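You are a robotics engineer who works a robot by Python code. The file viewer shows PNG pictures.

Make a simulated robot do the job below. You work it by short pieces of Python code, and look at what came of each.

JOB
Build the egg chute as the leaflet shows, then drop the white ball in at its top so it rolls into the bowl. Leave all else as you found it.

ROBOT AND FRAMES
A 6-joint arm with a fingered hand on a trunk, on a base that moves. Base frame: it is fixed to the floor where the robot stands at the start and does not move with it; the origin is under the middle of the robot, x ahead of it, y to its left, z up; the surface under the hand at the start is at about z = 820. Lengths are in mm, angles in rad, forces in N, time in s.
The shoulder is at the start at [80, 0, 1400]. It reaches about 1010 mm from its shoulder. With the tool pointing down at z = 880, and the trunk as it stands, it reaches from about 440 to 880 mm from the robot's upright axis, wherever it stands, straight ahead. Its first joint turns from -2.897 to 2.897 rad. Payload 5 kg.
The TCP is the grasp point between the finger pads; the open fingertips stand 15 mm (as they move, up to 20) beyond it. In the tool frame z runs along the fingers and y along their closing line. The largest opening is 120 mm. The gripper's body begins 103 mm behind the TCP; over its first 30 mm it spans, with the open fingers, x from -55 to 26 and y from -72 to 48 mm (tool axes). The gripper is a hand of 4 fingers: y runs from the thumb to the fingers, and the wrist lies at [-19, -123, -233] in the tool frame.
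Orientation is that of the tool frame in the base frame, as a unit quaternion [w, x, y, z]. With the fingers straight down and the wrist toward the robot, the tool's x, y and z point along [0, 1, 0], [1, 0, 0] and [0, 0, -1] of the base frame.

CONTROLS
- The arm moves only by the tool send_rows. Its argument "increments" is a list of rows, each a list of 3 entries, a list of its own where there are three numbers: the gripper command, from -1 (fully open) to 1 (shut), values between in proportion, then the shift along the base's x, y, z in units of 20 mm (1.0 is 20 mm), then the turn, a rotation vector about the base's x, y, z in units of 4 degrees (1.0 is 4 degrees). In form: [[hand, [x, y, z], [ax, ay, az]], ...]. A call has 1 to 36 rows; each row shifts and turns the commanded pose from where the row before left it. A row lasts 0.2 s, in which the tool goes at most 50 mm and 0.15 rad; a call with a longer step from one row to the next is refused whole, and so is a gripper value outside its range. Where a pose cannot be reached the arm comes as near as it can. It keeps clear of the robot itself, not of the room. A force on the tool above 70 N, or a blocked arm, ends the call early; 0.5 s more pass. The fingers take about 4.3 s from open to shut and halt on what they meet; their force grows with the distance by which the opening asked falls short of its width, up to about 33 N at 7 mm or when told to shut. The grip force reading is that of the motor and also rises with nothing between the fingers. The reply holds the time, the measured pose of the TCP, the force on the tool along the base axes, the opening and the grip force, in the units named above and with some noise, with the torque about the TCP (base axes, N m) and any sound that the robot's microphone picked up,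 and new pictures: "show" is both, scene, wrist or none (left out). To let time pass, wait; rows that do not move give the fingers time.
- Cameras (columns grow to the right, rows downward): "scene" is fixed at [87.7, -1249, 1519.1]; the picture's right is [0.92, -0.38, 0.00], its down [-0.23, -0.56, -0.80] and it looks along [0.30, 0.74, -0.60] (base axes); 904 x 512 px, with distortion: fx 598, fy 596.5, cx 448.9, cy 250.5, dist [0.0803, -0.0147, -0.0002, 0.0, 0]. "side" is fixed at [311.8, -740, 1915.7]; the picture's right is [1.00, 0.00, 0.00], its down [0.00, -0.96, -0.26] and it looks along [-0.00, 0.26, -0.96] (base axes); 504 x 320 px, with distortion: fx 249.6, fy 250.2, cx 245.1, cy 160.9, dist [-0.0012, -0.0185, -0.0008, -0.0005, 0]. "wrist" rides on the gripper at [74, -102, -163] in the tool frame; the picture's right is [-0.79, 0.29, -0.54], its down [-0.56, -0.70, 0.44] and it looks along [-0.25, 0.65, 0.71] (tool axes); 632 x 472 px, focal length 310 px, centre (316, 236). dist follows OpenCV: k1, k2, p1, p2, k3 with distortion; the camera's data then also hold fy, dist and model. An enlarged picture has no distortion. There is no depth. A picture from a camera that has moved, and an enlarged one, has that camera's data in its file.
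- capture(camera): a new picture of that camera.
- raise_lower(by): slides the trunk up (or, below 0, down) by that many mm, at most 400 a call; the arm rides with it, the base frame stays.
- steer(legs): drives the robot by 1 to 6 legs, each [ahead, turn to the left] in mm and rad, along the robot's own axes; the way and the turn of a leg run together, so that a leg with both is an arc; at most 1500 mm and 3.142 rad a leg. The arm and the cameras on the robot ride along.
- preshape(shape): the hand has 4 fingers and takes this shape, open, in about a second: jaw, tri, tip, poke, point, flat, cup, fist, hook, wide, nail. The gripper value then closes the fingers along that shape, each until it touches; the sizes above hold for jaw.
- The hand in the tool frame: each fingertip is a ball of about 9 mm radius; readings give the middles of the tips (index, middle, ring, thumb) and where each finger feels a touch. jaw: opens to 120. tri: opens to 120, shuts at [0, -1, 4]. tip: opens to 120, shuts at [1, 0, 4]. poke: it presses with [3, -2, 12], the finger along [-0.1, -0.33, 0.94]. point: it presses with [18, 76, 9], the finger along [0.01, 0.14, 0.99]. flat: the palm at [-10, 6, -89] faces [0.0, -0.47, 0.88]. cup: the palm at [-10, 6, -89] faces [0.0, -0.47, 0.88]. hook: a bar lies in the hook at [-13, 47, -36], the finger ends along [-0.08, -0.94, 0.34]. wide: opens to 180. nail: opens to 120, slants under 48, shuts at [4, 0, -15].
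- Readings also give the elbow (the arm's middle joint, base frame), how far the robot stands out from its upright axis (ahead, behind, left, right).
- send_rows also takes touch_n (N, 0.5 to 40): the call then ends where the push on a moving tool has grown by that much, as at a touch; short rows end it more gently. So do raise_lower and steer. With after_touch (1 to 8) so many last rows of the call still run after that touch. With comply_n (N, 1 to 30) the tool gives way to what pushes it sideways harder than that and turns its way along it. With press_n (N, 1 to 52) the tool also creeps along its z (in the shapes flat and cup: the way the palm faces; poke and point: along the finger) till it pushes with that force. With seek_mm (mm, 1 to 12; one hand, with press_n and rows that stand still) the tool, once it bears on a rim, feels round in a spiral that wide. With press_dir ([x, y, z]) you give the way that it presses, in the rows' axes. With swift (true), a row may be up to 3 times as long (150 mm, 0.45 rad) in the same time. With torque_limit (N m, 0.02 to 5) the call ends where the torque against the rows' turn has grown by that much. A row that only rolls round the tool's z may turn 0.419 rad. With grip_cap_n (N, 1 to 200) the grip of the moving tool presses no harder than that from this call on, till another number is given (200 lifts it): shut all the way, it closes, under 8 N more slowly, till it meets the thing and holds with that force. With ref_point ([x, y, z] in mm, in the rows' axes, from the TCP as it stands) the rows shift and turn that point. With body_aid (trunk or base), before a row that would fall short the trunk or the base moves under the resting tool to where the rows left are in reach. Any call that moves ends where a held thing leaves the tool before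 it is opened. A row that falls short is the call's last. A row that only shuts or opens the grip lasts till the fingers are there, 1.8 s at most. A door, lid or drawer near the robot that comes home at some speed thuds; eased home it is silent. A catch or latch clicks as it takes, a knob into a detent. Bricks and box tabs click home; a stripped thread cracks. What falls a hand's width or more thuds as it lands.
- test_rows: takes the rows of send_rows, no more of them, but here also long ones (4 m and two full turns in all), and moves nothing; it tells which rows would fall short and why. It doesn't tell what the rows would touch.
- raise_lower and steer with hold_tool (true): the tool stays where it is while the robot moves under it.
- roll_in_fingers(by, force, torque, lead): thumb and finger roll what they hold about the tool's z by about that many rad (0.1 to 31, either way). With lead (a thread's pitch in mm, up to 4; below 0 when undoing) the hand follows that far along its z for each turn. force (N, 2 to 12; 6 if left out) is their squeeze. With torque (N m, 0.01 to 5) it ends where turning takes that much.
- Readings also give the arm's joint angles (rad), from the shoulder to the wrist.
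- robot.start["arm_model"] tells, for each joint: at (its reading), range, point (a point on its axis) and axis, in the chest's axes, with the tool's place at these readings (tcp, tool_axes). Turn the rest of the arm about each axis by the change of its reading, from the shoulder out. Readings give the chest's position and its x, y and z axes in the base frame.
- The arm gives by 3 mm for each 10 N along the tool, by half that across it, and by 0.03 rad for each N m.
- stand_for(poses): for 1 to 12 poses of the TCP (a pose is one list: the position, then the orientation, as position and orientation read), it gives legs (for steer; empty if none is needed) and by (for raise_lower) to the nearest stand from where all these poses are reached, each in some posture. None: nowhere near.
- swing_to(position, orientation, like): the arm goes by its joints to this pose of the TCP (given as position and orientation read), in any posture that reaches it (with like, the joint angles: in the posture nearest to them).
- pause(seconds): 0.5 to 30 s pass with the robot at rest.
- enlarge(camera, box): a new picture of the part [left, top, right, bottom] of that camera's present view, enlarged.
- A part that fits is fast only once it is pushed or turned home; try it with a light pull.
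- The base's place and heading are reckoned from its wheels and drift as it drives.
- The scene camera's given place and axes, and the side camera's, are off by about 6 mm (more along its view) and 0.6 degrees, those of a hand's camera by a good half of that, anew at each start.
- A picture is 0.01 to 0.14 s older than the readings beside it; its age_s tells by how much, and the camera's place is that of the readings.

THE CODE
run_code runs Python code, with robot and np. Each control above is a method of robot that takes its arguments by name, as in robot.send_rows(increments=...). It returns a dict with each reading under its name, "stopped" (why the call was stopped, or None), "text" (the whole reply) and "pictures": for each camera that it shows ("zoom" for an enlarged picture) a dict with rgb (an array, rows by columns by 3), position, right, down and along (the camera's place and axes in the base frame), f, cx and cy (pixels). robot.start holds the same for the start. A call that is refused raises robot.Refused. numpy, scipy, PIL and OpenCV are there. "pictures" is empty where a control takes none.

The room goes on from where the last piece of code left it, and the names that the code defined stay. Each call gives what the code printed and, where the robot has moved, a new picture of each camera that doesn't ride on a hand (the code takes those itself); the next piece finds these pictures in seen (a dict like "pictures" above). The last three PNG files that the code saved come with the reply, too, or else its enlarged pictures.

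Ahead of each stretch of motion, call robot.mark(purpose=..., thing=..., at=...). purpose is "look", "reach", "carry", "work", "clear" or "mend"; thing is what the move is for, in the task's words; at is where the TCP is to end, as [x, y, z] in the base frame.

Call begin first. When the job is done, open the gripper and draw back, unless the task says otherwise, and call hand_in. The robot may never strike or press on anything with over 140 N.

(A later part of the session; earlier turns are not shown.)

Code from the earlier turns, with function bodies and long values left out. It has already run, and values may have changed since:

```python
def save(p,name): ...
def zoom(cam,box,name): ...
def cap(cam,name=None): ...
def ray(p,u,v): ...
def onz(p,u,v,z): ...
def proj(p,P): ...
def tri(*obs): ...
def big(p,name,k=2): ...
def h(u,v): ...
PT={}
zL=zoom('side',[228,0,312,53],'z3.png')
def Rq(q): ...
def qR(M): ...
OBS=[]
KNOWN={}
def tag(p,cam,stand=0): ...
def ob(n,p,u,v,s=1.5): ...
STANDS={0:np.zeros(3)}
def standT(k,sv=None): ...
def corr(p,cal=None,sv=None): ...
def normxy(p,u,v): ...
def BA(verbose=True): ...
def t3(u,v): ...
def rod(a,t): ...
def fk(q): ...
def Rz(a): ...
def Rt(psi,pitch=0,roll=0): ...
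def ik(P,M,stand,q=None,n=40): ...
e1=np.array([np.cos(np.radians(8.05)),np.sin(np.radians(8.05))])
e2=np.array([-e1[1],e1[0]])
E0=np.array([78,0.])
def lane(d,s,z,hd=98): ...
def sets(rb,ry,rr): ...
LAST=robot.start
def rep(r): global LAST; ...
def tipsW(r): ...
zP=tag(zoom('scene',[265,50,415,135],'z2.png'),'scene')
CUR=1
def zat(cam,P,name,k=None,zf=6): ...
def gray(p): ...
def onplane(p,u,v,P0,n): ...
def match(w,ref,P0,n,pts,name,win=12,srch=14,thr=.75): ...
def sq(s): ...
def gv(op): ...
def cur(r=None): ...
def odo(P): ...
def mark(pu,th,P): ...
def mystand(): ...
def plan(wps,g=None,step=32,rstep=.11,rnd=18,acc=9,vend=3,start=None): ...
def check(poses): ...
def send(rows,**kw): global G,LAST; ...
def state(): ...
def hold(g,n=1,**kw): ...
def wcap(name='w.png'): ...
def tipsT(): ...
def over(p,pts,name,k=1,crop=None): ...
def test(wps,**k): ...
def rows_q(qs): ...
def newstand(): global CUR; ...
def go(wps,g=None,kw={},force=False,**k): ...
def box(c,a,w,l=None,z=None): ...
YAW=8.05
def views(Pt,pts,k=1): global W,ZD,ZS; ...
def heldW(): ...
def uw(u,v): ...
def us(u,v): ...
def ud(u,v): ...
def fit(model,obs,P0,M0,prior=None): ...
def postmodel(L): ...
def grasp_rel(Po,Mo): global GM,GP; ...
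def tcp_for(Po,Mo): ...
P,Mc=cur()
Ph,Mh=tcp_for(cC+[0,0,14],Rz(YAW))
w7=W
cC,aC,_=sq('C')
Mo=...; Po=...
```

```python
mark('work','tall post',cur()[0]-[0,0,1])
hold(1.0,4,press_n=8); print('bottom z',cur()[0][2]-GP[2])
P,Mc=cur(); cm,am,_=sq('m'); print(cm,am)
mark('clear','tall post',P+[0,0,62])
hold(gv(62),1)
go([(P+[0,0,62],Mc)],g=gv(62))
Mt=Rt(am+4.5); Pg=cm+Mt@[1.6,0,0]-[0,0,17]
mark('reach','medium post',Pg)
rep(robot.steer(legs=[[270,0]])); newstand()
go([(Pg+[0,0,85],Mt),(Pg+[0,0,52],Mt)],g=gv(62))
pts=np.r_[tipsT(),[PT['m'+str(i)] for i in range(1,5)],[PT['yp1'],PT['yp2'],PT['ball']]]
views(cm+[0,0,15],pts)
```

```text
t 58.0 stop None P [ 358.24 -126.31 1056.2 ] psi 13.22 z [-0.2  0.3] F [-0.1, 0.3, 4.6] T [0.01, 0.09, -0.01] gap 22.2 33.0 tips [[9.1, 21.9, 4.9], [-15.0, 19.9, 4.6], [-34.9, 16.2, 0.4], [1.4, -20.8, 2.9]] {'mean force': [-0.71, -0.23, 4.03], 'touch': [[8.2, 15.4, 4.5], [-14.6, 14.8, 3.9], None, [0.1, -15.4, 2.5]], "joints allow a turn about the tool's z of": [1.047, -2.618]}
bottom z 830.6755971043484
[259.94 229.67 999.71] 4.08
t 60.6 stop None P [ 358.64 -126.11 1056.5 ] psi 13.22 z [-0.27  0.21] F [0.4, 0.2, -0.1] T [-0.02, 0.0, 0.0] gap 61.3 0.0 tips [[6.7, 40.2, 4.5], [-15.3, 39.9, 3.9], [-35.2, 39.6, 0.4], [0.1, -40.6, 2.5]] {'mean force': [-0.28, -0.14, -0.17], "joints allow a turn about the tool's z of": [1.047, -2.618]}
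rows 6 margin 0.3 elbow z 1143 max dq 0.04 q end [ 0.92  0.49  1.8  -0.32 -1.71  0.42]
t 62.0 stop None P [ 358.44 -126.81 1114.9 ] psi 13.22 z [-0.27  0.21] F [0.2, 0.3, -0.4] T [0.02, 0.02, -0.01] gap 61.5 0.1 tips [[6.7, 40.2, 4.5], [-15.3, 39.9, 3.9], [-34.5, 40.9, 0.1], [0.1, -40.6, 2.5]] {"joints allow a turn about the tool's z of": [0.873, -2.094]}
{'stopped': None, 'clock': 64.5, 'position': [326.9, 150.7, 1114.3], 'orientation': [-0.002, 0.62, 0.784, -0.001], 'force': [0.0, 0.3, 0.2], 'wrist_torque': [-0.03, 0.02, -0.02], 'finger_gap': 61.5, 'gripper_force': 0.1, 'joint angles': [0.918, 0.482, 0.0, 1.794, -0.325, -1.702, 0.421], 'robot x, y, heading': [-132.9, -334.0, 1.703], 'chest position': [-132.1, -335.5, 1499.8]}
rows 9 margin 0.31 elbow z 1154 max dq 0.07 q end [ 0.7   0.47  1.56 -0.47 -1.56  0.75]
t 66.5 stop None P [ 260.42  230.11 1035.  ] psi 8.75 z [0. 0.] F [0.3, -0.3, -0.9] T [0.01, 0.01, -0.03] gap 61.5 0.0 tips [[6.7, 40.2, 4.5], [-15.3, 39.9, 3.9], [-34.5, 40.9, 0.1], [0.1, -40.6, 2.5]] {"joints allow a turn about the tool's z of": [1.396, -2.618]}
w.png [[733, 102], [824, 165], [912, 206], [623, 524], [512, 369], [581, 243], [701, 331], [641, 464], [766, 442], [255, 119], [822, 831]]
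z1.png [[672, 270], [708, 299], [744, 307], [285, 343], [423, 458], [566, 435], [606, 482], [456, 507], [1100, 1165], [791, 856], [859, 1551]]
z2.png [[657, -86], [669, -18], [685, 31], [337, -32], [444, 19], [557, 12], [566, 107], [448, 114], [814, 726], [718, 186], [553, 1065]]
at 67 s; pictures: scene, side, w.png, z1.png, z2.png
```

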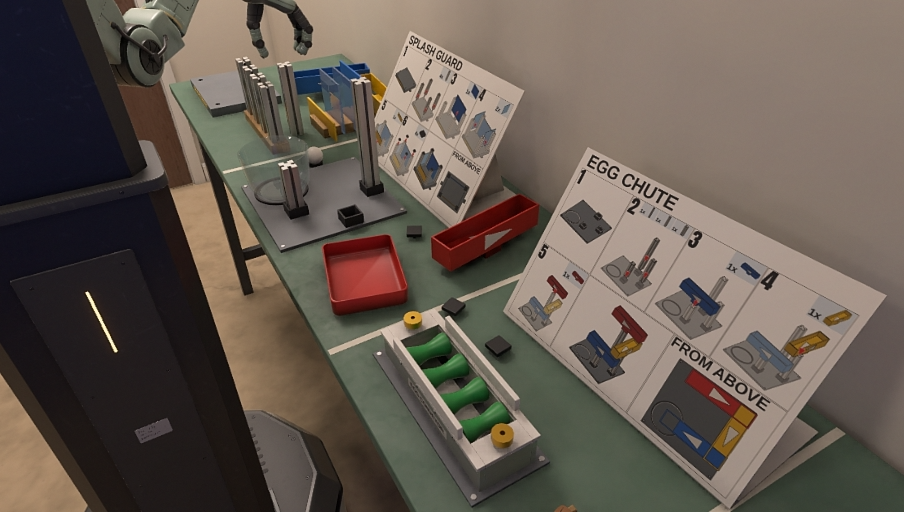

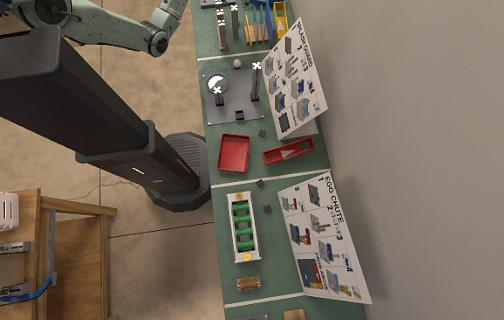

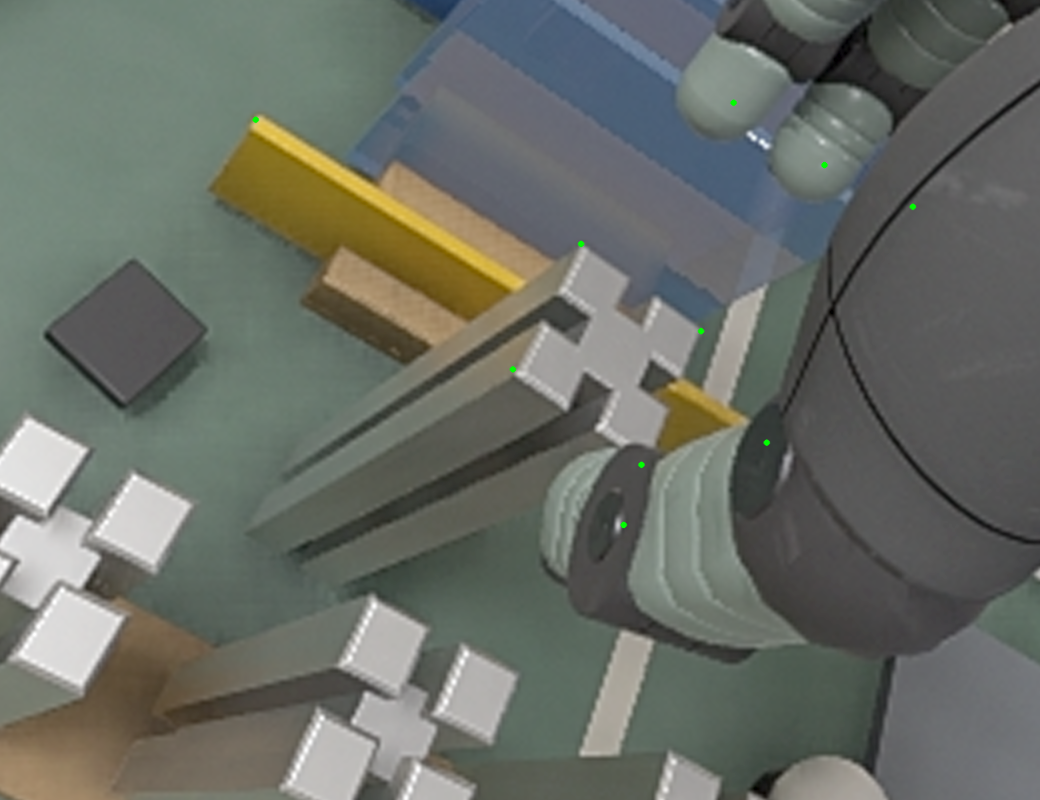

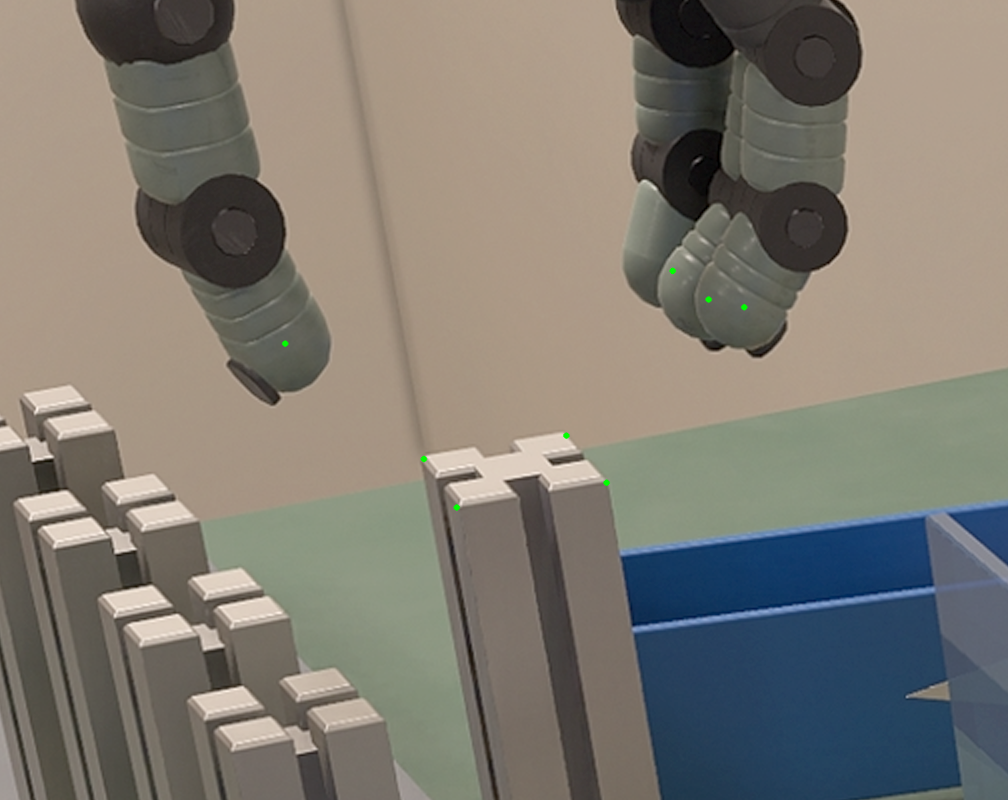

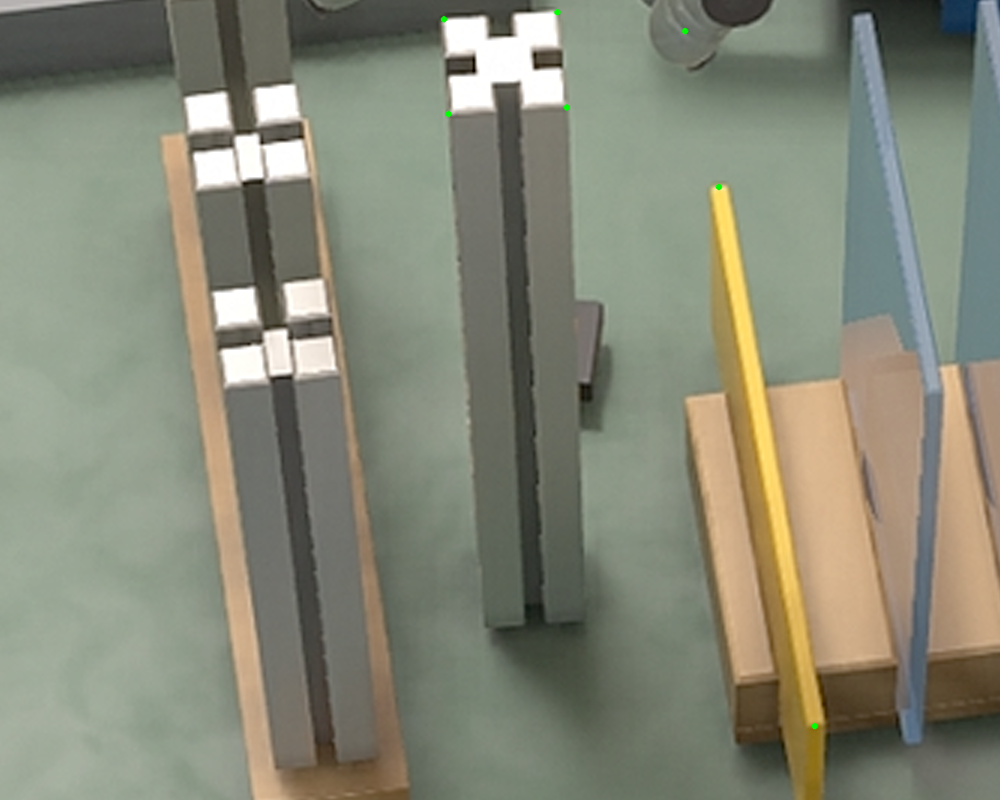

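```python
w8=W
for k,uv in {'m1':(513,375),'m2':(582,246),'m3':(703,332),'yp2':(256,118)}.items(): ob(k,w8,*uw(*uv),.7)
ob('k1',w8,*uw(520,677),.7); ob('k1',ZS,*us(382,713),1); ob('k1',ZD,*ud(336,370),1)
tp=tipsW(LAST); ob('th8',ZS,*us(284,345),2); KNOWN['th8']=(tp[3],.7,CUR)
BA(); print(PT['k1'],tri((corr(w8),*uw(194,503)),(corr(ZD),*ud(308,173))),sq('m'))
big(w8,'w.png')
```

```text
scene [0.61 0.59 8.14] [ 0.06 -0.48  0.16]
side [-1.57 -1.46 -3.35] [-0.37 -0.01  0.07]
wrist [-1.34  1.42 -4.95] [-0.24 -0.34 -0.12]
stand 1 [-9.14 -4.8 ] -0.48550248875836066
stand 2 [-9.68 -2.48] -0.7081140843374648
stand 3 [-13.28  -4.44] -0.6609772923465091
stand 4 [-5.8  -4.67] -0.20012648549002665
stand 5 [-6.63 -5.47] -0.09506559093901591
stand 6 [  8.56 -16.07] 1.2579592296093933
rms 2.4165839525283794 [('k1', 'wrist', np.float64(3.4)), ('k1', 'scene', np.float64(11.4)), ('k1', 'side', np.float64(33.1))]
[219.28 198.86 965.21] (array([209.29, 263.44, 935.32]), [5.1, 5.1]) (array([ 260.56,  228.39, 1000.49]), np.float64(4.64), np.float64(29.6))
at 67 s; pictures: w.png
```

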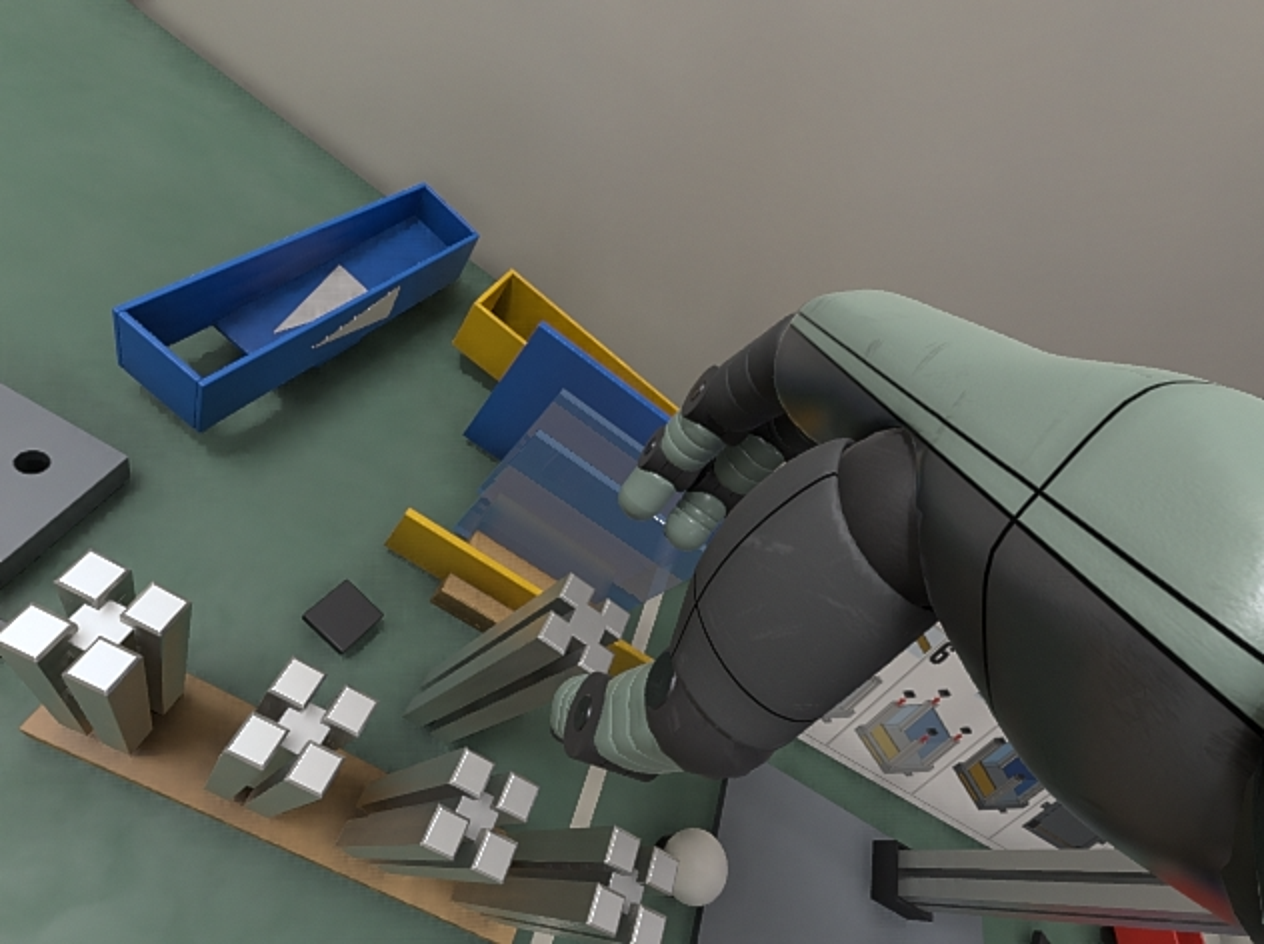

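```python
OBS[:]=[o for o in OBS if not(o[0]=='k1' and o[1] is w8)]
for k,uv in {'k1':(678,862),'y2':(514,270),'y1':(471,302),'bp2':(543,322),'u2':(425,183),'u3':(479,236),'ub4':(198,432),'ball':(691,867)}.items(): ob(k,w8,*h(*uv),.8)
ob('u2',zP,600,77); ob('u3',zP,629,113); ob('ub4',zL,*h(162,40),1); ob('y1',zL,*h(550,28),1)
BA(); print(PT['k1'],tri((corr(w8),*uw(520,677)),(corr(ZD),*ud(308,173))),sq('m'))
for k in ('y1','y2','bp1','bp2','u2','u3','ub4','ball'): print(k,PT[k])
print(onz(corr(w8),*h(113,309),890),onz(corr(w8),*h(200,384),890))
```

```text
scene [ 0.6  -0.07  8.96] [ 0.05 -0.49  0.14]
side [-1.28 -1.72 -2.53] [-0.36 -0.03  0.04]
wrist [-1.33  1.52 -5.28] [-0.24 -0.31 -0.07]
stand 1 [-9.01 -4.64] -0.42336581107872995
stand 2 [-9.47 -2.34] -0.6333081439956907
stand 3 [-11.99  -5.06] -0.5790578110630878
stand 4 [-5.51 -5.16] -0.17770938036217865
stand 5 [-5.97 -6.17] -0.02205263075246547
stand 6 [-5.12 -6.01] 0.010602315935816715
rms 0.536098622904078 []
[218.78 149.24 985.05] (array([209.79, 209.84, 985.22]), [0.1, 0.1]) (array([260.19, 229.34, 999.83]), np.float64(4.33), np.float64(29.7))
y1 [459.02 384.12 887.68]
y2 [511.17 384.22 890.42]
bp1 [442.45 146.97 957.41]
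bp2 [416.11 330.41 956.37]
u2 [516.68 471.19 889.93]
u3 [516.19 419.42 889.35]
ub4 [290.43 426.79 842.29]
ball [269.38  48.97 844.59]
[291.56 478.16 890.  ] [289.85 427.11 890.  ]
at 67 s; pictures: none, as the robot has not moved
```

```python
cm,am,_=sq('m'); Mt=Rt(am+4.5); Pg=cm+Mt@[1.2,0,0]-[0,0,14]
mark('reach','medium post',Pg)
go([(Pg,Mt)],g=gv(42),step=10,acc=4)
r=hold(1.0,1)
t=r.get('touch'); assert t and t[0] and t[1] and t[3]
grasp_rel(cm-[0,0,180],Rz(am)); HELD=(postmodel(180)-GP)@GM
P,Mc=cur(); cB,_,_=sq('B'); Ph,Mh=tcp_for(cB+[0,0,12],Rz(YAW))
mark('carry','medium post',Ph-[0,0,33])
go([(P+[0,0,60],Mc),(P+[12,-60,120],Mc),([272,-140,1112],Mh),(Ph+[0,0,60],Mh),(Ph,Mh)],step=28,acc=7,rnd=14)
views(cB+[0,0,10],np.r_[heldW(),[PT['B'+str(i)] for i in range(1,5)]])
```

```text
rows 7 margin 0.45 elbow z 1148 max dq 0.02 q end [ 0.7   0.43  1.46 -0.47 -1.45  0.8 ]
t 68.3 stop None P [260.27 230.17 987.3 ] psi 8.77 z [-0.09  0.07] F [0.8, -0.6, 0.8] T [0.02, 0.0, 0.0] gap 42.9 0.0 tips [[7.9, 29.9, 4.7], [-15.4, 29.9, 4.9], [-35.3, 30.5, 1.3], [0.1, -31.0, 3.4]] {"joints allow a turn about the tool's z of": [1.222, -2.443]}
t 70.0 stop None P [260.27 230.17 987.3 ] psi 8.77 z [0. 0.] F [-0.6, 0.4, -0.4] T [-0.01, 0.02, -0.02] gap 21.8 33.2 tips [[7.1, 20.5, 4.3], [-14.3, 18.7, 5.3], [-34.5, 13.7, 0.6], [1.0, -22.3, 3.4]] {'mean force': [0.11, -0.02, -0.09], 'touch': [[7.1, 15.1, 5.5], [-13.1, 13.3, 4.8], None, [0.9, -16.1, 3.3]], "joints allow a turn about the tool's z of": [1.222, -2.443]}
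rows 26 margin 0.17 elbow z 1092 max dq 0.08 q end [ 1.73 -0.05  2.25  0.14 -1.57 -0.19]
t 75.6 stop None P [ 284.76 -226.33 1028.1 ] psi 12.19 z [-0.02  0.16] F [-1.2, -0.4, -0.4] T [0.0, -0.04, -0.01] gap 20.4 33.6 tips [[8.3, 20.3, 4.5], [-15.3, 18.6, 4.4], [-34.9, 13.1, 0.1], [0.7, -22.1, 2.9]] {'touch': [[7.9, 15.7, 4.9], [-15.2, 13.3, 5.0], None, [-0.5, -16.7, 3.1]], "joints allow a turn about the tool's z of": [1.222, -1.047]}
w.png [[654, 288], [723, 144], [858, 250], [805, 400], [291, 499], [355, 398], [445, 459], [388, 562], [250, 517], [336, 385], [451, 463], [377, 597]]
z1.png [[250, -617], [435, -660], [509, -587], [323, -542], [387, 378], [553, 329], [623, 413], [455, 463], [351, 428], [571, 362], [664, 472], [441, 540]]
z2.png [[419, -13], [553, -29], [570, 91], [435, 108], [447, 353], [561, 338], [576, 443], [462, 457], [425, 358], [575, 338], [595, 475], [444, 494]]
at 76 s; pictures: scene, side, w.png, z1.png, z2.png
```

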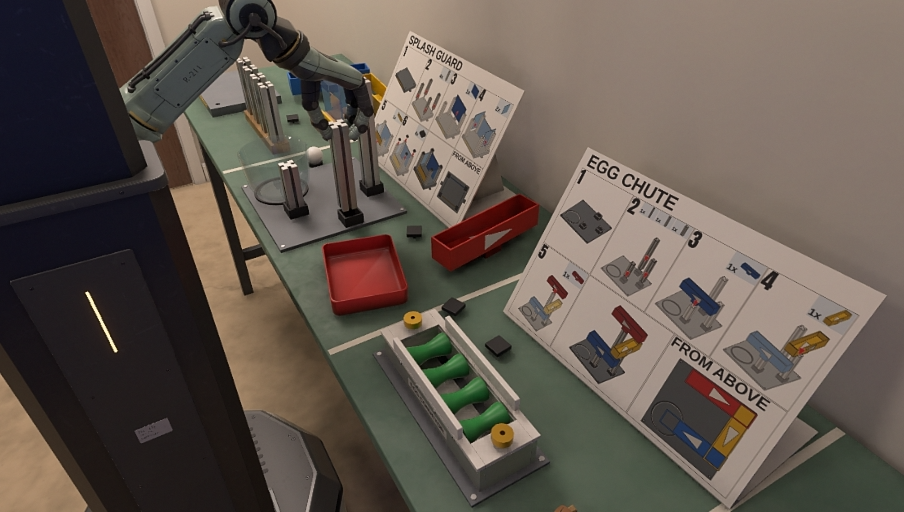

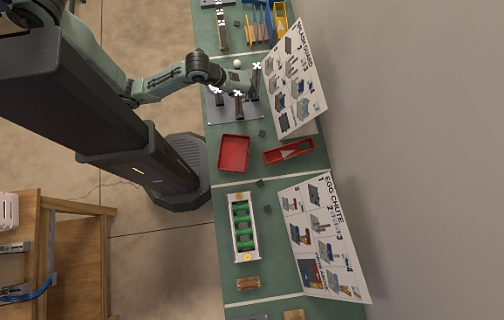

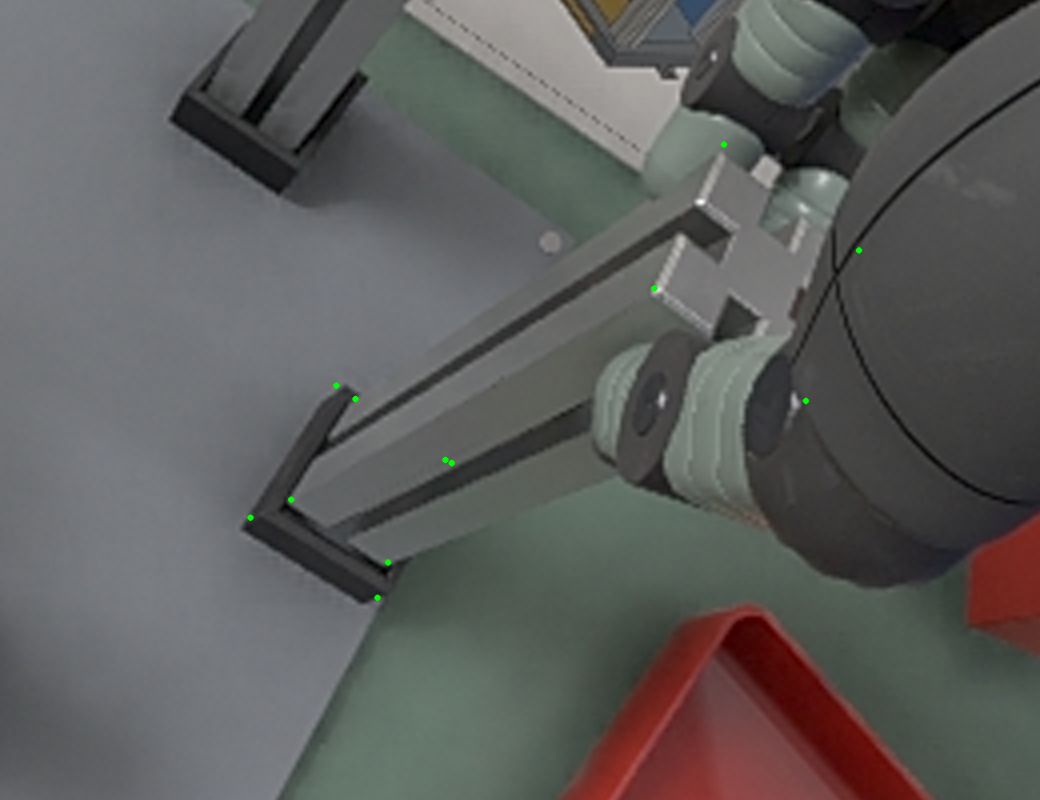

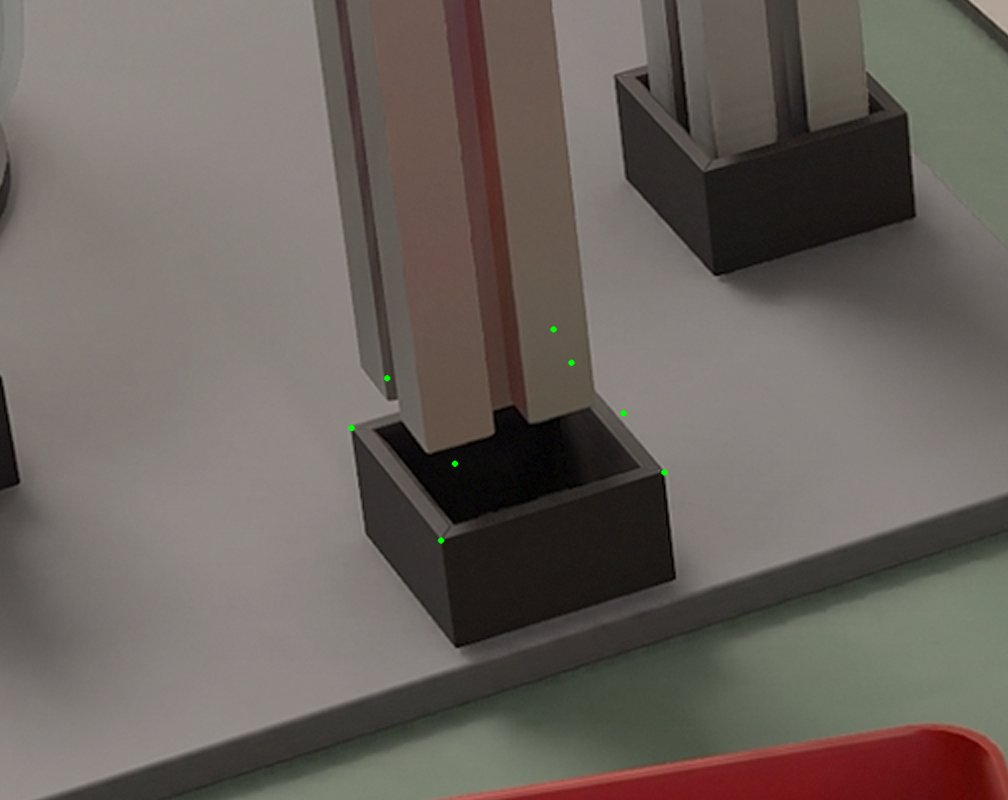

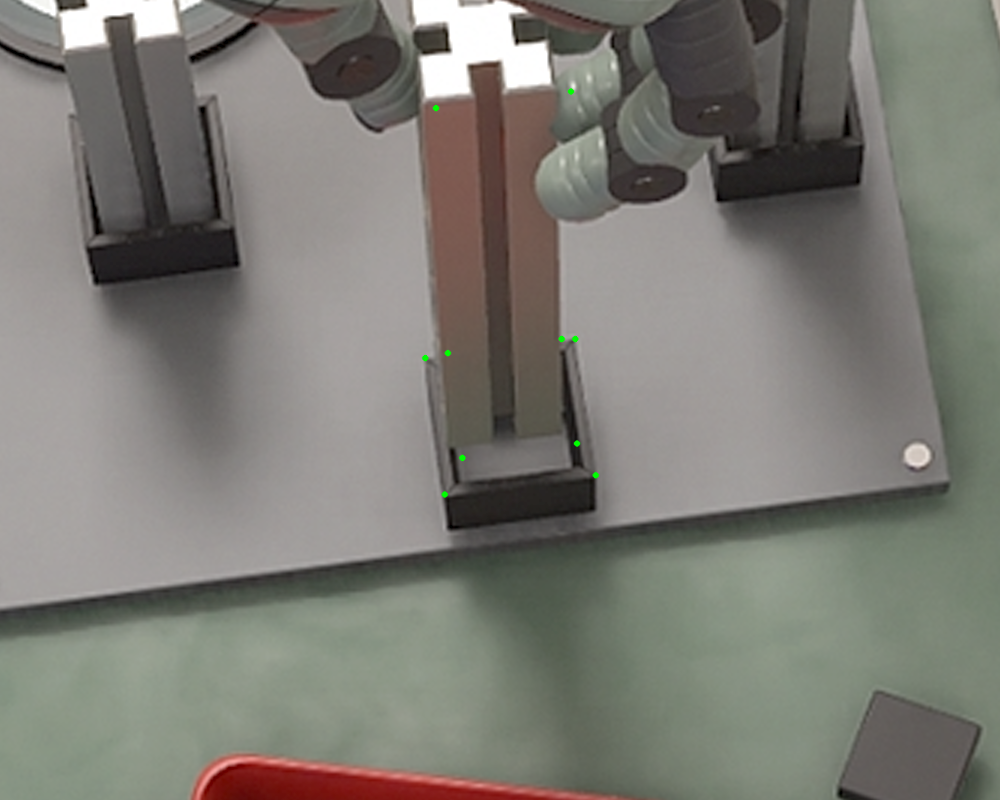

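```python
newstand(); w9=W; w9['stand']=CUR
for k,uv in {'B2':(343,382),'B4':(384,592),'Bb4':(367,604),'rivR':(550,242),'Cb4':(280,196)}.items(): ob(k,w9,*uw(*uv),.7)
ob('h9b4',ZS,*us(428,455),1); ob('h9b4',ZD,*ud(448,448),1); ob('h9b4',w9,*uw(387,566),1)
BA(False); cB,aB,_=sq('B'); print(cB,aB,STANDS[CUR],cur()[0])
Po,Mo=fit(postmodel(180),[(7,ZS,us(428,455)),(6,ZS,us(596,405)),(4,ZS,us(361,369)),(7,ZD,ud(448,448)),(6,ZD,ud(562,433)),(3,ZD,ud(423,103)),(2,ZD,ud(556,87)),(0,w9,uw(652,294)),(1,w9,uw(722,150)),(4,w9,uw(290,503)),(7,w9,uw(387,566))],cB+[0,0,12],Rz(8))
print(Po-cB); assert np.linalg.norm((Po-cB)[:2])<8
grasp_rel(Po,Mo)
mark('carry','medium post',tcp_for(cB-[0,0,21],Rz(YAW))[0])
go([tcp_for(cB+[0,0,6],Rz(YAW)),tcp_for(cB-[0,0,27],Rz(YAW))],step=4.5,rstep=.035,rnd=2,acc=3,kw=dict(touch_n=8))
print('bottom z',cur()[0][2]-GP[2])
HELD=(postmodel(180)-GP)@GM
views(cB+[0,0,20],heldW())
```

```text
[ 283.97 -226.54  849.92] 7.86 [-8.   -1.29 -0.01] [ 282.73 -224.83 1028.1 ]
fit [ 280.96 -224.75  861.98] yaw 8.03 lean [ 0.17 -0.5 ] res [0.55 0.73 0.34 0.34 0.42 1.03 1.   1.43 1.11 1.31 0.88]
[-3.02  1.8  12.05]
rows 10 margin 0.32 elbow z 1092 max dq 0.01 q end [ 1.73 -0.09  2.16  0.13 -1.44 -0.21]
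t 78.3 stop stopped in row 10: the force on the tool changed by as much as was asked; the commanded pose now lies on the row's line, as far along as the tool got P [ 282.83 -225.73  994.9 ] psi 11.66 z [ 0.14 -0.56] F [0.7, 0.0, 1.6] T [0.04, 0.0, -0.02] gap 20.9 32.8 tips [[7.6, 20.2, 3.7], [-12.9, 19.3, 5.2], [-34.9, 13.1, 0.1], [0.1, -23.1, 3.1]] {'touch': [[8.6, 14.4, 3.9], [-12.4, 12.3, 5.5], None, [-1.3, -15.7, 2.8]], "joints allow a turn about the tool's z of": [1.396, -1.222], 'stopped in row 10': "the force on the tool changed by as much as was asked; the commanded pose now lies on the row's line, as far along as the tool got"}
bottom z 828.7786824514384
w.png [[649, 299], [717, 152], [854, 257], [803, 410], [282, 509], [346, 407], [437, 467], [380, 571]]
z1.png [[265, -359], [444, -403], [517, -330], [336, -284], [399, 595], [561, 546], [629, 629], [465, 680]]
z2.png [[410, 78], [540, 62], [558, 179], [427, 196], [439, 428], [550, 414], [565, 516], [454, 531]]
at 78 s; pictures: scene, side, w.png, z1.png, z2.png
```

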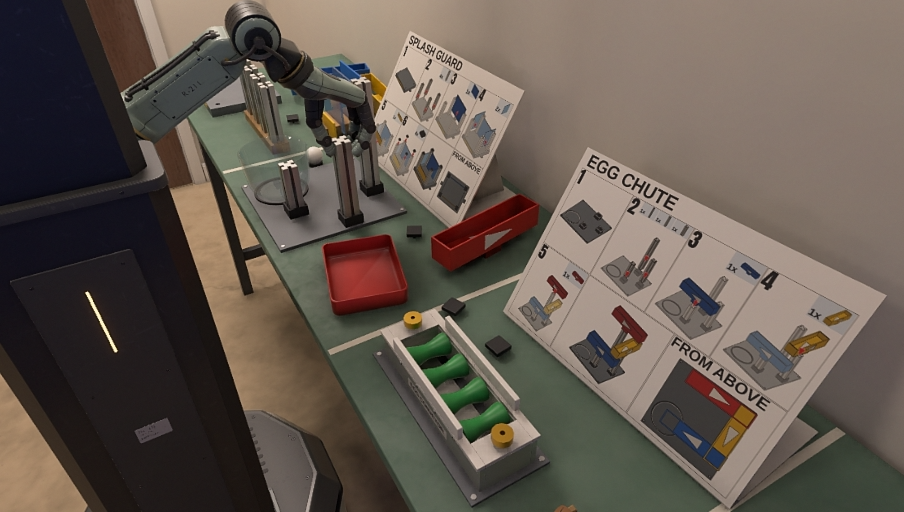

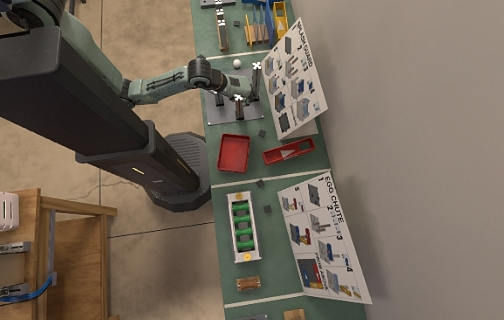

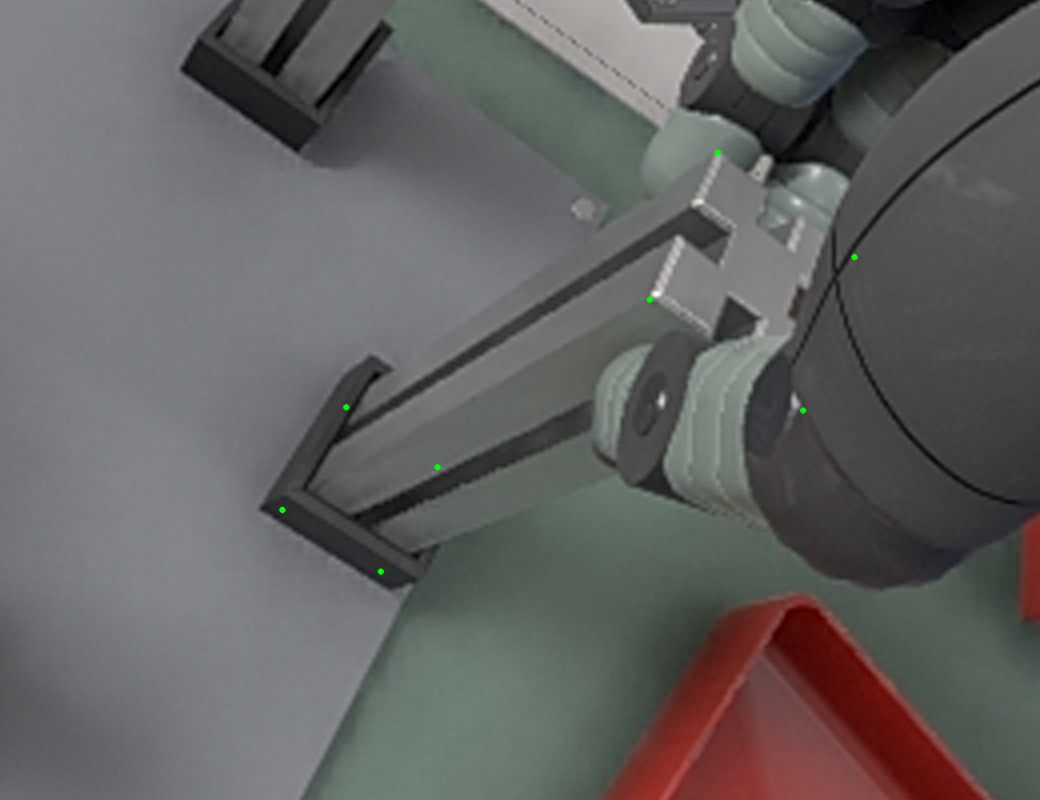

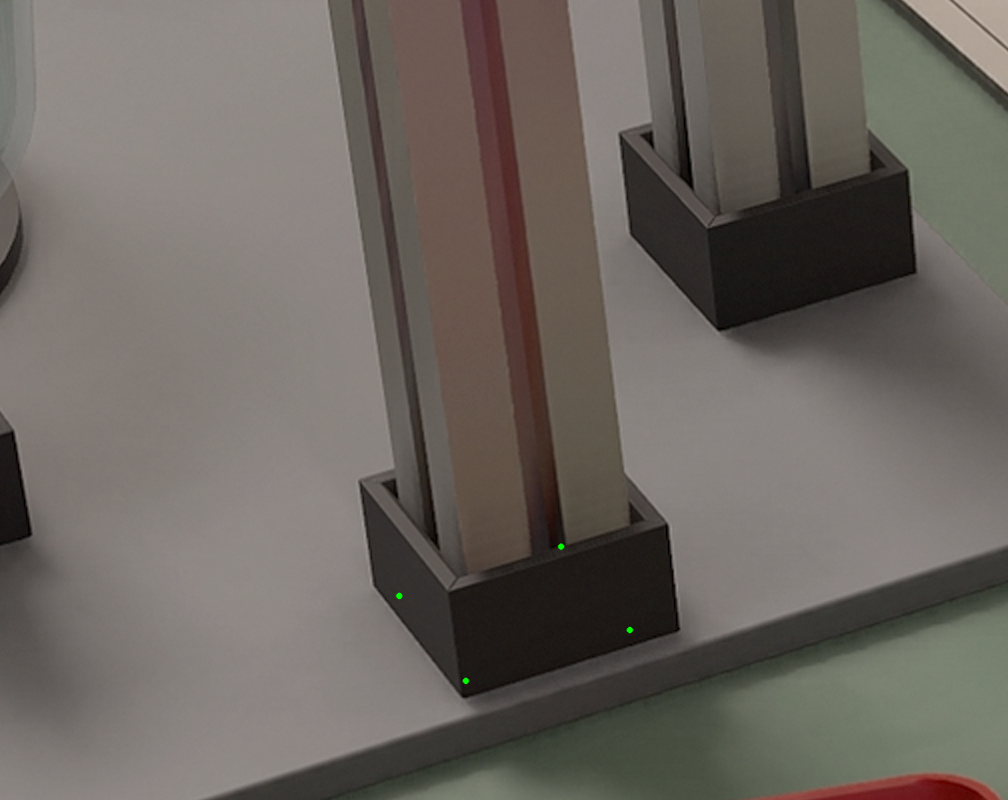

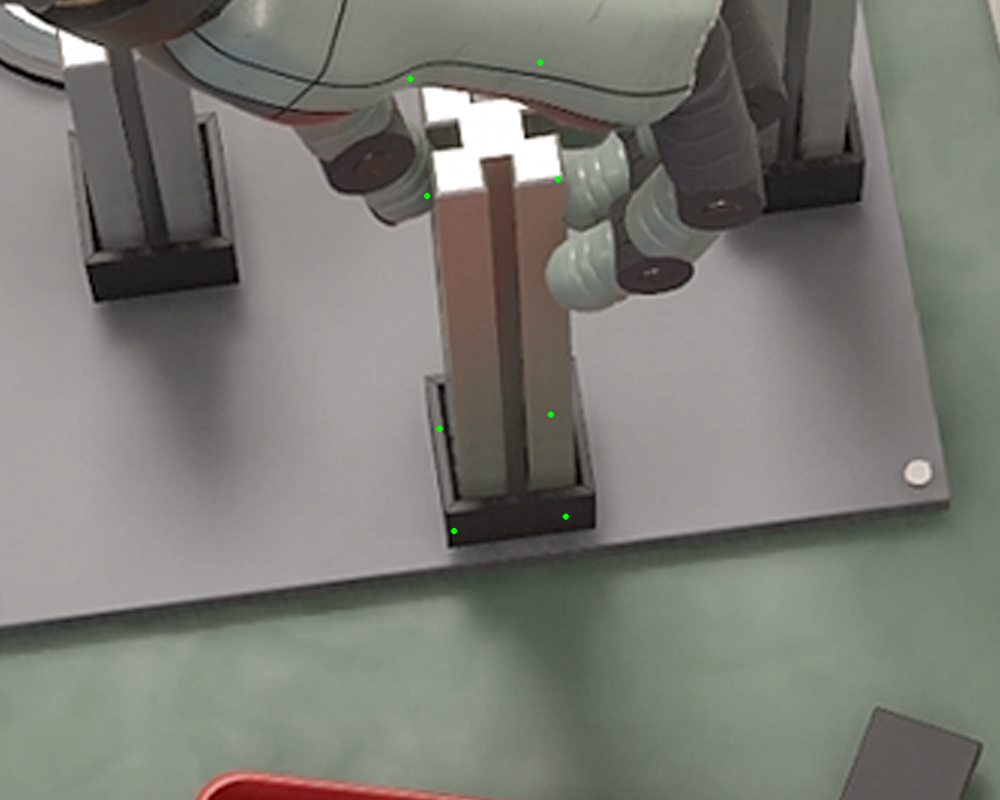

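```python
ms=np.array(mystand()); print(ms,'d',(E0-ms[:2])@e1,'s',(ms[:2]-E0)@e2)
def info(P,M,stn):
    q,m,ps=ik(P,M,stn); return 'X' if m<0 else '%.2f/%.2f/%.2f'%(q[0],q[2],q[4])
for z in (1500,1460):
 for s in (-80,-40,0,40):
  stn=lane(268,s,z)
  print(z,s,'blue',[info([403,449,866],Rt(88,0,r),stn) for r in (-10,-20)],'A',[info([188,-155,965],Rt(8,0,r),stn) for r in (-10,-20)],'Ah',[info([230,0,1080],Rt(20,0,r),stn) for r in (-10,-20)],'yel',[info([488,272,872],Rt(1,0,r),stn) for r in (0,-10,-20)])
for z in (1500,1460):
 for s in (-750,-650,-550):
  stn=lane(268,s,z)
  print(z,s,'yB',[info([284,-226,1085],Rt(98,0,r),stn) for r in (0,-10,-20)],'red',[info([500,-416,868],Rt(108,0,r),stn) for r in (-10,-15,-20,-25)],'rC',[info([356,-130,1150],Rt(8,0,r),stn) for r in (-20,)],'ball',info([269,49,845],Rt(8),stn))
```

```text
[-140.23 -339.4    97.44 1500.5 ] d 263.6083033174634 s -305.4903906165336
1500 -80 blue ['X', 'X'] A ['2.13/2.21/-1.36', '2.00/2.23/-1.24'] Ah ['1.66/2.40/-1.72', '1.52/2.41/-1.65'] yel ['1.23/0.58/-0.77', 'X', 'X']
1500 -40 blue ['X', '1.16/0.47/-0.69'] A ['2.25/2.16/-1.39', '2.13/2.19/-1.25'] Ah ['1.79/2.38/-1.73', '1.66/2.41/-1.64'] yel ['1.29/0.71/-0.81', '1.23/0.52/-0.83', 'X']
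1500 0 blue ['X', '1.22/0.66/-0.80'] A ['2.34/2.10/-1.42', '2.25/2.14/-1.27'] Ah ['1.92/2.35/-1.74', '1.80/2.39/-1.64'] yel ['1.36/0.79/-0.82', '1.29/0.66/-0.86', '1.23/0.32/-0.83']
1500 40 blue ['1.31/0.39/-0.89', '1.28/0.77/-0.88'] A ['2.42/2.02/-1.44', '2.34/2.08/-1.30'] Ah ['2.03/2.31/-1.75', '1.93/2.36/-1.64'] yel ['1.42/0.85/-0.83', '1.36/0.75/-0.87', '1.30/0.56/-0.88']
1460 -80 blue ['X', '1.10/0.58/-0.77'] A ['2.13/2.30/-1.49', '2.00/2.33/-1.37'] Ah ['1.66/2.46/-1.87', '1.52/2.47/-1.80'] yel ['1.23/0.81/-0.93', '1.17/0.63/-0.96', 'X']
1460 -40 blue ['1.19/0.35/-0.86', '1.16/0.75/-0.87'] A ['2.25/2.25/-1.51', '2.13/2.29/-1.38'] Ah ['1.79/2.44/-1.87', '1.66/2.47/-1.79'] yel ['1.29/0.90/-0.95', '1.23/0.77/-0.99', '1.18/0.53/-0.99']
1460 0 blue ['1.25/0.59/-0.99', '1.22/0.87/-0.94'] A ['2.34/2.18/-1.54', '2.25/2.23/-1.40'] Ah ['1.92/2.41/-1.87', '1.80/2.45/-1.78'] yel ['1.36/0.96/-0.96', '1.29/0.87/-1.00', '1.23/0.69/-1.02']
1460 40 blue ['1.31/0.71/-1.07', '1.28/0.95/-1.00'] A ['2.42/2.11/-1.55', '2.34/2.17/-1.42'] Ah ['2.03/2.37/-1.88', '1.93/2.42/-1.78'] yel ['1.42/1.01/-0.96', '1.36/0.93/-1.00', '1.30/0.80/-1.03']
1500 -750 yB ['1.00/1.61/-1.73', '0.96/1.74/-1.66', '0.91/1.84/-1.56'] red ['1.45/0.40/-1.20', '1.45/0.66/-1.23', '1.46/0.80/-1.21', '1.46/0.91/-1.17'] rC ['0.62/0.92/-1.69'] ball X
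1500 -650 yB ['1.17/1.79/-1.86', '1.14/1.91/-1.78', '1.10/2.02/-1.67'] red ['1.61/0.48/-1.32', '1.62/0.69/-1.34', '1.63/0.83/-1.33', '1.63/0.92/-1.29'] rC ['0.71/1.38/-1.81'] ball X
1500 -550 yB ['1.37/1.89/-1.99', '1.35/2.02/-1.90', '1.33/2.13/-1.78'] red ['X', '1.78/0.55/-1.39', '1.79/0.72/-1.40', '1.80/0.82/-1.38'] rC ['0.83/1.69/-1.86'] ball 0.62/0.79/-1.05
1460 -750 yB ['1.00/1.66/-1.81', '0.96/1.79/-1.74', '0.91/1.89/-1.66'] red ['1.45/0.72/-1.37', '1.45/0.87/-1.35', '1.46/0.98/-1.32', '1.46/1.07/-1.27'] rC ['0.62/0.97/-1.75'] ball X
1460 -650 yB ['1.17/1.83/-1.95', '1.14/1.96/-1.87', '1.10/2.07/-1.77'] red ['1.61/0.75/-1.48', '1.62/0.89/-1.46', '1.63/1.00/-1.43', '1.63/1.08/-1.39'] rC ['0.71/1.41/-1.87'] ball X
1460 -550 yB ['X', '1.35/2.07/-1.99', '1.33/2.18/-1.88'] red ['1.77/0.63/-1.53', '1.78/0.80/-1.53', '1.79/0.91/-1.51', '1.80/1.00/-1.48'] rC ['0.83/1.72/-1.93'] ball 0.62/0.98/-1.17
at 78 s; pictures: none, as the robot has not moved
```

```python
mark('work','medium post',cur()[0]-[0,0,1])
hold(1.0,4,press_n=8); print('bottom z',cur()[0][2]-GP[2])
P,Mc=cur()
mark('clear','medium post',P+[0,0,120])
hold(gv(54),1)
go([(P+[0,0,50],Mc,gv(60)),(P+[0,0,122],Rt(20,0,-5),gv(88))])
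cU=np.array([403.6,449,890.]); aU=-1.8
Mt=Rt(aU+90,0,-25); Pg=cU+Rz(aU)@[-2,0,-24]
mark('reach','blue trough',Pg)
rep(robot.steer(legs=[[255,0]])); newstand()
ms=np.array(mystand()); print(ms,'d',(E0-ms[:2])@e1,'s',(ms[:2]-E0)@e2, info(Pg,Mt,ms), info([188,-155,965],Rt(8,0,-25),ms))
go([(Pg+[-8,-20,165],Mt),(Pg+[0,0,110],Mt),(Pg+[0,0,70],Mt)],g=gv(88),step=36)
W=wcap(); ZS=zat('scene',cU+[0,0,20],None)
pts=np.r_[tipsT(),box(cU,aU,52,226),[PT['y1'],PT['y2'],PT['bp2']]]
over(W,pts,'w.png',2); over(ZS,pts,'z1.png')
```

```text
t 79.2 stop None P [ 283.22 -225.84  994.6 ] psi 11.67 z [ 0.46 -0.52] F [0.3, -1.0, 7.5] T [0.01, 0.02, -0.01] gap 20.8 33.1 tips [[7.6, 20.2, 3.7], [-14.5, 19.3, 4.9], [-34.9, 13.1, 0.1], [0.1, -23.1, 3.1]] {'mean force': [0.11, -0.14, 4.96], 'touch': [[8.4, 14.0, 3.7], [-12.9, 13.3, 5.4], None, [0.3, -16.0, 2.4]], "joints allow a turn about the tool's z of": [1.396, -1.222]}
bottom z 828.4786824514384
t 81.8 stop None P [ 284.93 -224.75  995.5 ] psi 11.67 z [ 0.39 -0.61] F [0.9, -0.3, -0.6] T [0.03, -0.01, -0.04] gap 54.3 0.0 tips [[8.0, 36.3, 5.2], [-14.2, 35.8, 4.7], [-34.3, 36.2, 1.4], [0.0, -38.0, 3.7]] {'mean force': [0.24, -0.02, -0.07], "joints allow a turn about the tool's z of": [1.396, -1.222]}
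rows 8 margin 0.14 elbow z 1091 max dq 0.09 q end [ 1.72  0.12  2.39  0.16 -1.87 -0.3 ]
t 83.6 stop None P [ 281.33 -225.72 1113.1 ] psi 20.54 z [ 1.59 -4.32] F [-0.3, 0.0, 0.6] T [-0.03, 0.0, -0.04] gap 85.7 0.1 tips [[8.2, 52.8, 5.4], [-13.9, 53.0, 5.2], [-36.3, 54.0, 1.4], [-0.9, -54.0, 3.8]] {"joints allow a turn about the tool's z of": [1.047, -0.524]}
{'stopped': None, 'clock': 86.0, 'position': [253.3, 28.0, 1111.5], 'orientation': [0.034, 0.568, 0.822, -0.024], 'force': [-0.3, -0.4, 0.3], 'wrist_torque': [-0.01, 0.06, 0.0], 'finger_gap': 85.7, 'gripper_force': 0.0, 'joint angles': [1.728, 0.106, 0.0, 2.386, 0.173, -1.857, -0.307], 'robot x, y, heading': [-168.5, -89.7, 1.711], 'chest position': [-166.4, -88.0, 1498.9]}
[-172.57  -89.05   97.34 1498.9 ] d 260.5734081678161 s -53.08112095428317 1.10/0.66/-0.68 2.03/2.23/-1.18
rows 19 margin 0.16 elbow z 1098 max dq 0.14 q end [ 1.1   0.6   0.99  0.37 -0.92 -1.22]
t 90.2 stop None P [403.33 448.29 937.2 ] psi 88.27 z [24.16 -0.79] F [-0.5, -0.4, 0.3] T [-0.02, -0.03, 0.0] gap 85.8 0.0 tips [[8.2, 52.8, 5.4], [-13.9, 53.0, 5.2], [-36.3, 54.0, 1.4], [-0.9, -54.0, 3.8]] {"joints allow a turn about the tool's z of": [1.92, -0.524]}
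w.png [[648, 470], [692, 500], [741, 525], [572, 751], [352, 305], [681, 684], [653, 792], [230, 414], [547, 833], [626, 880], [581, 1096]]
z1.png [[412, 183], [451, 158], [486, 125], [472, 242], [207, 310], [674, 248], [701, 284], [223, 349], [605, 332], [712, 310], [526, 236]]
at 90 s; pictures: scene, side, w.png, z1.png
```

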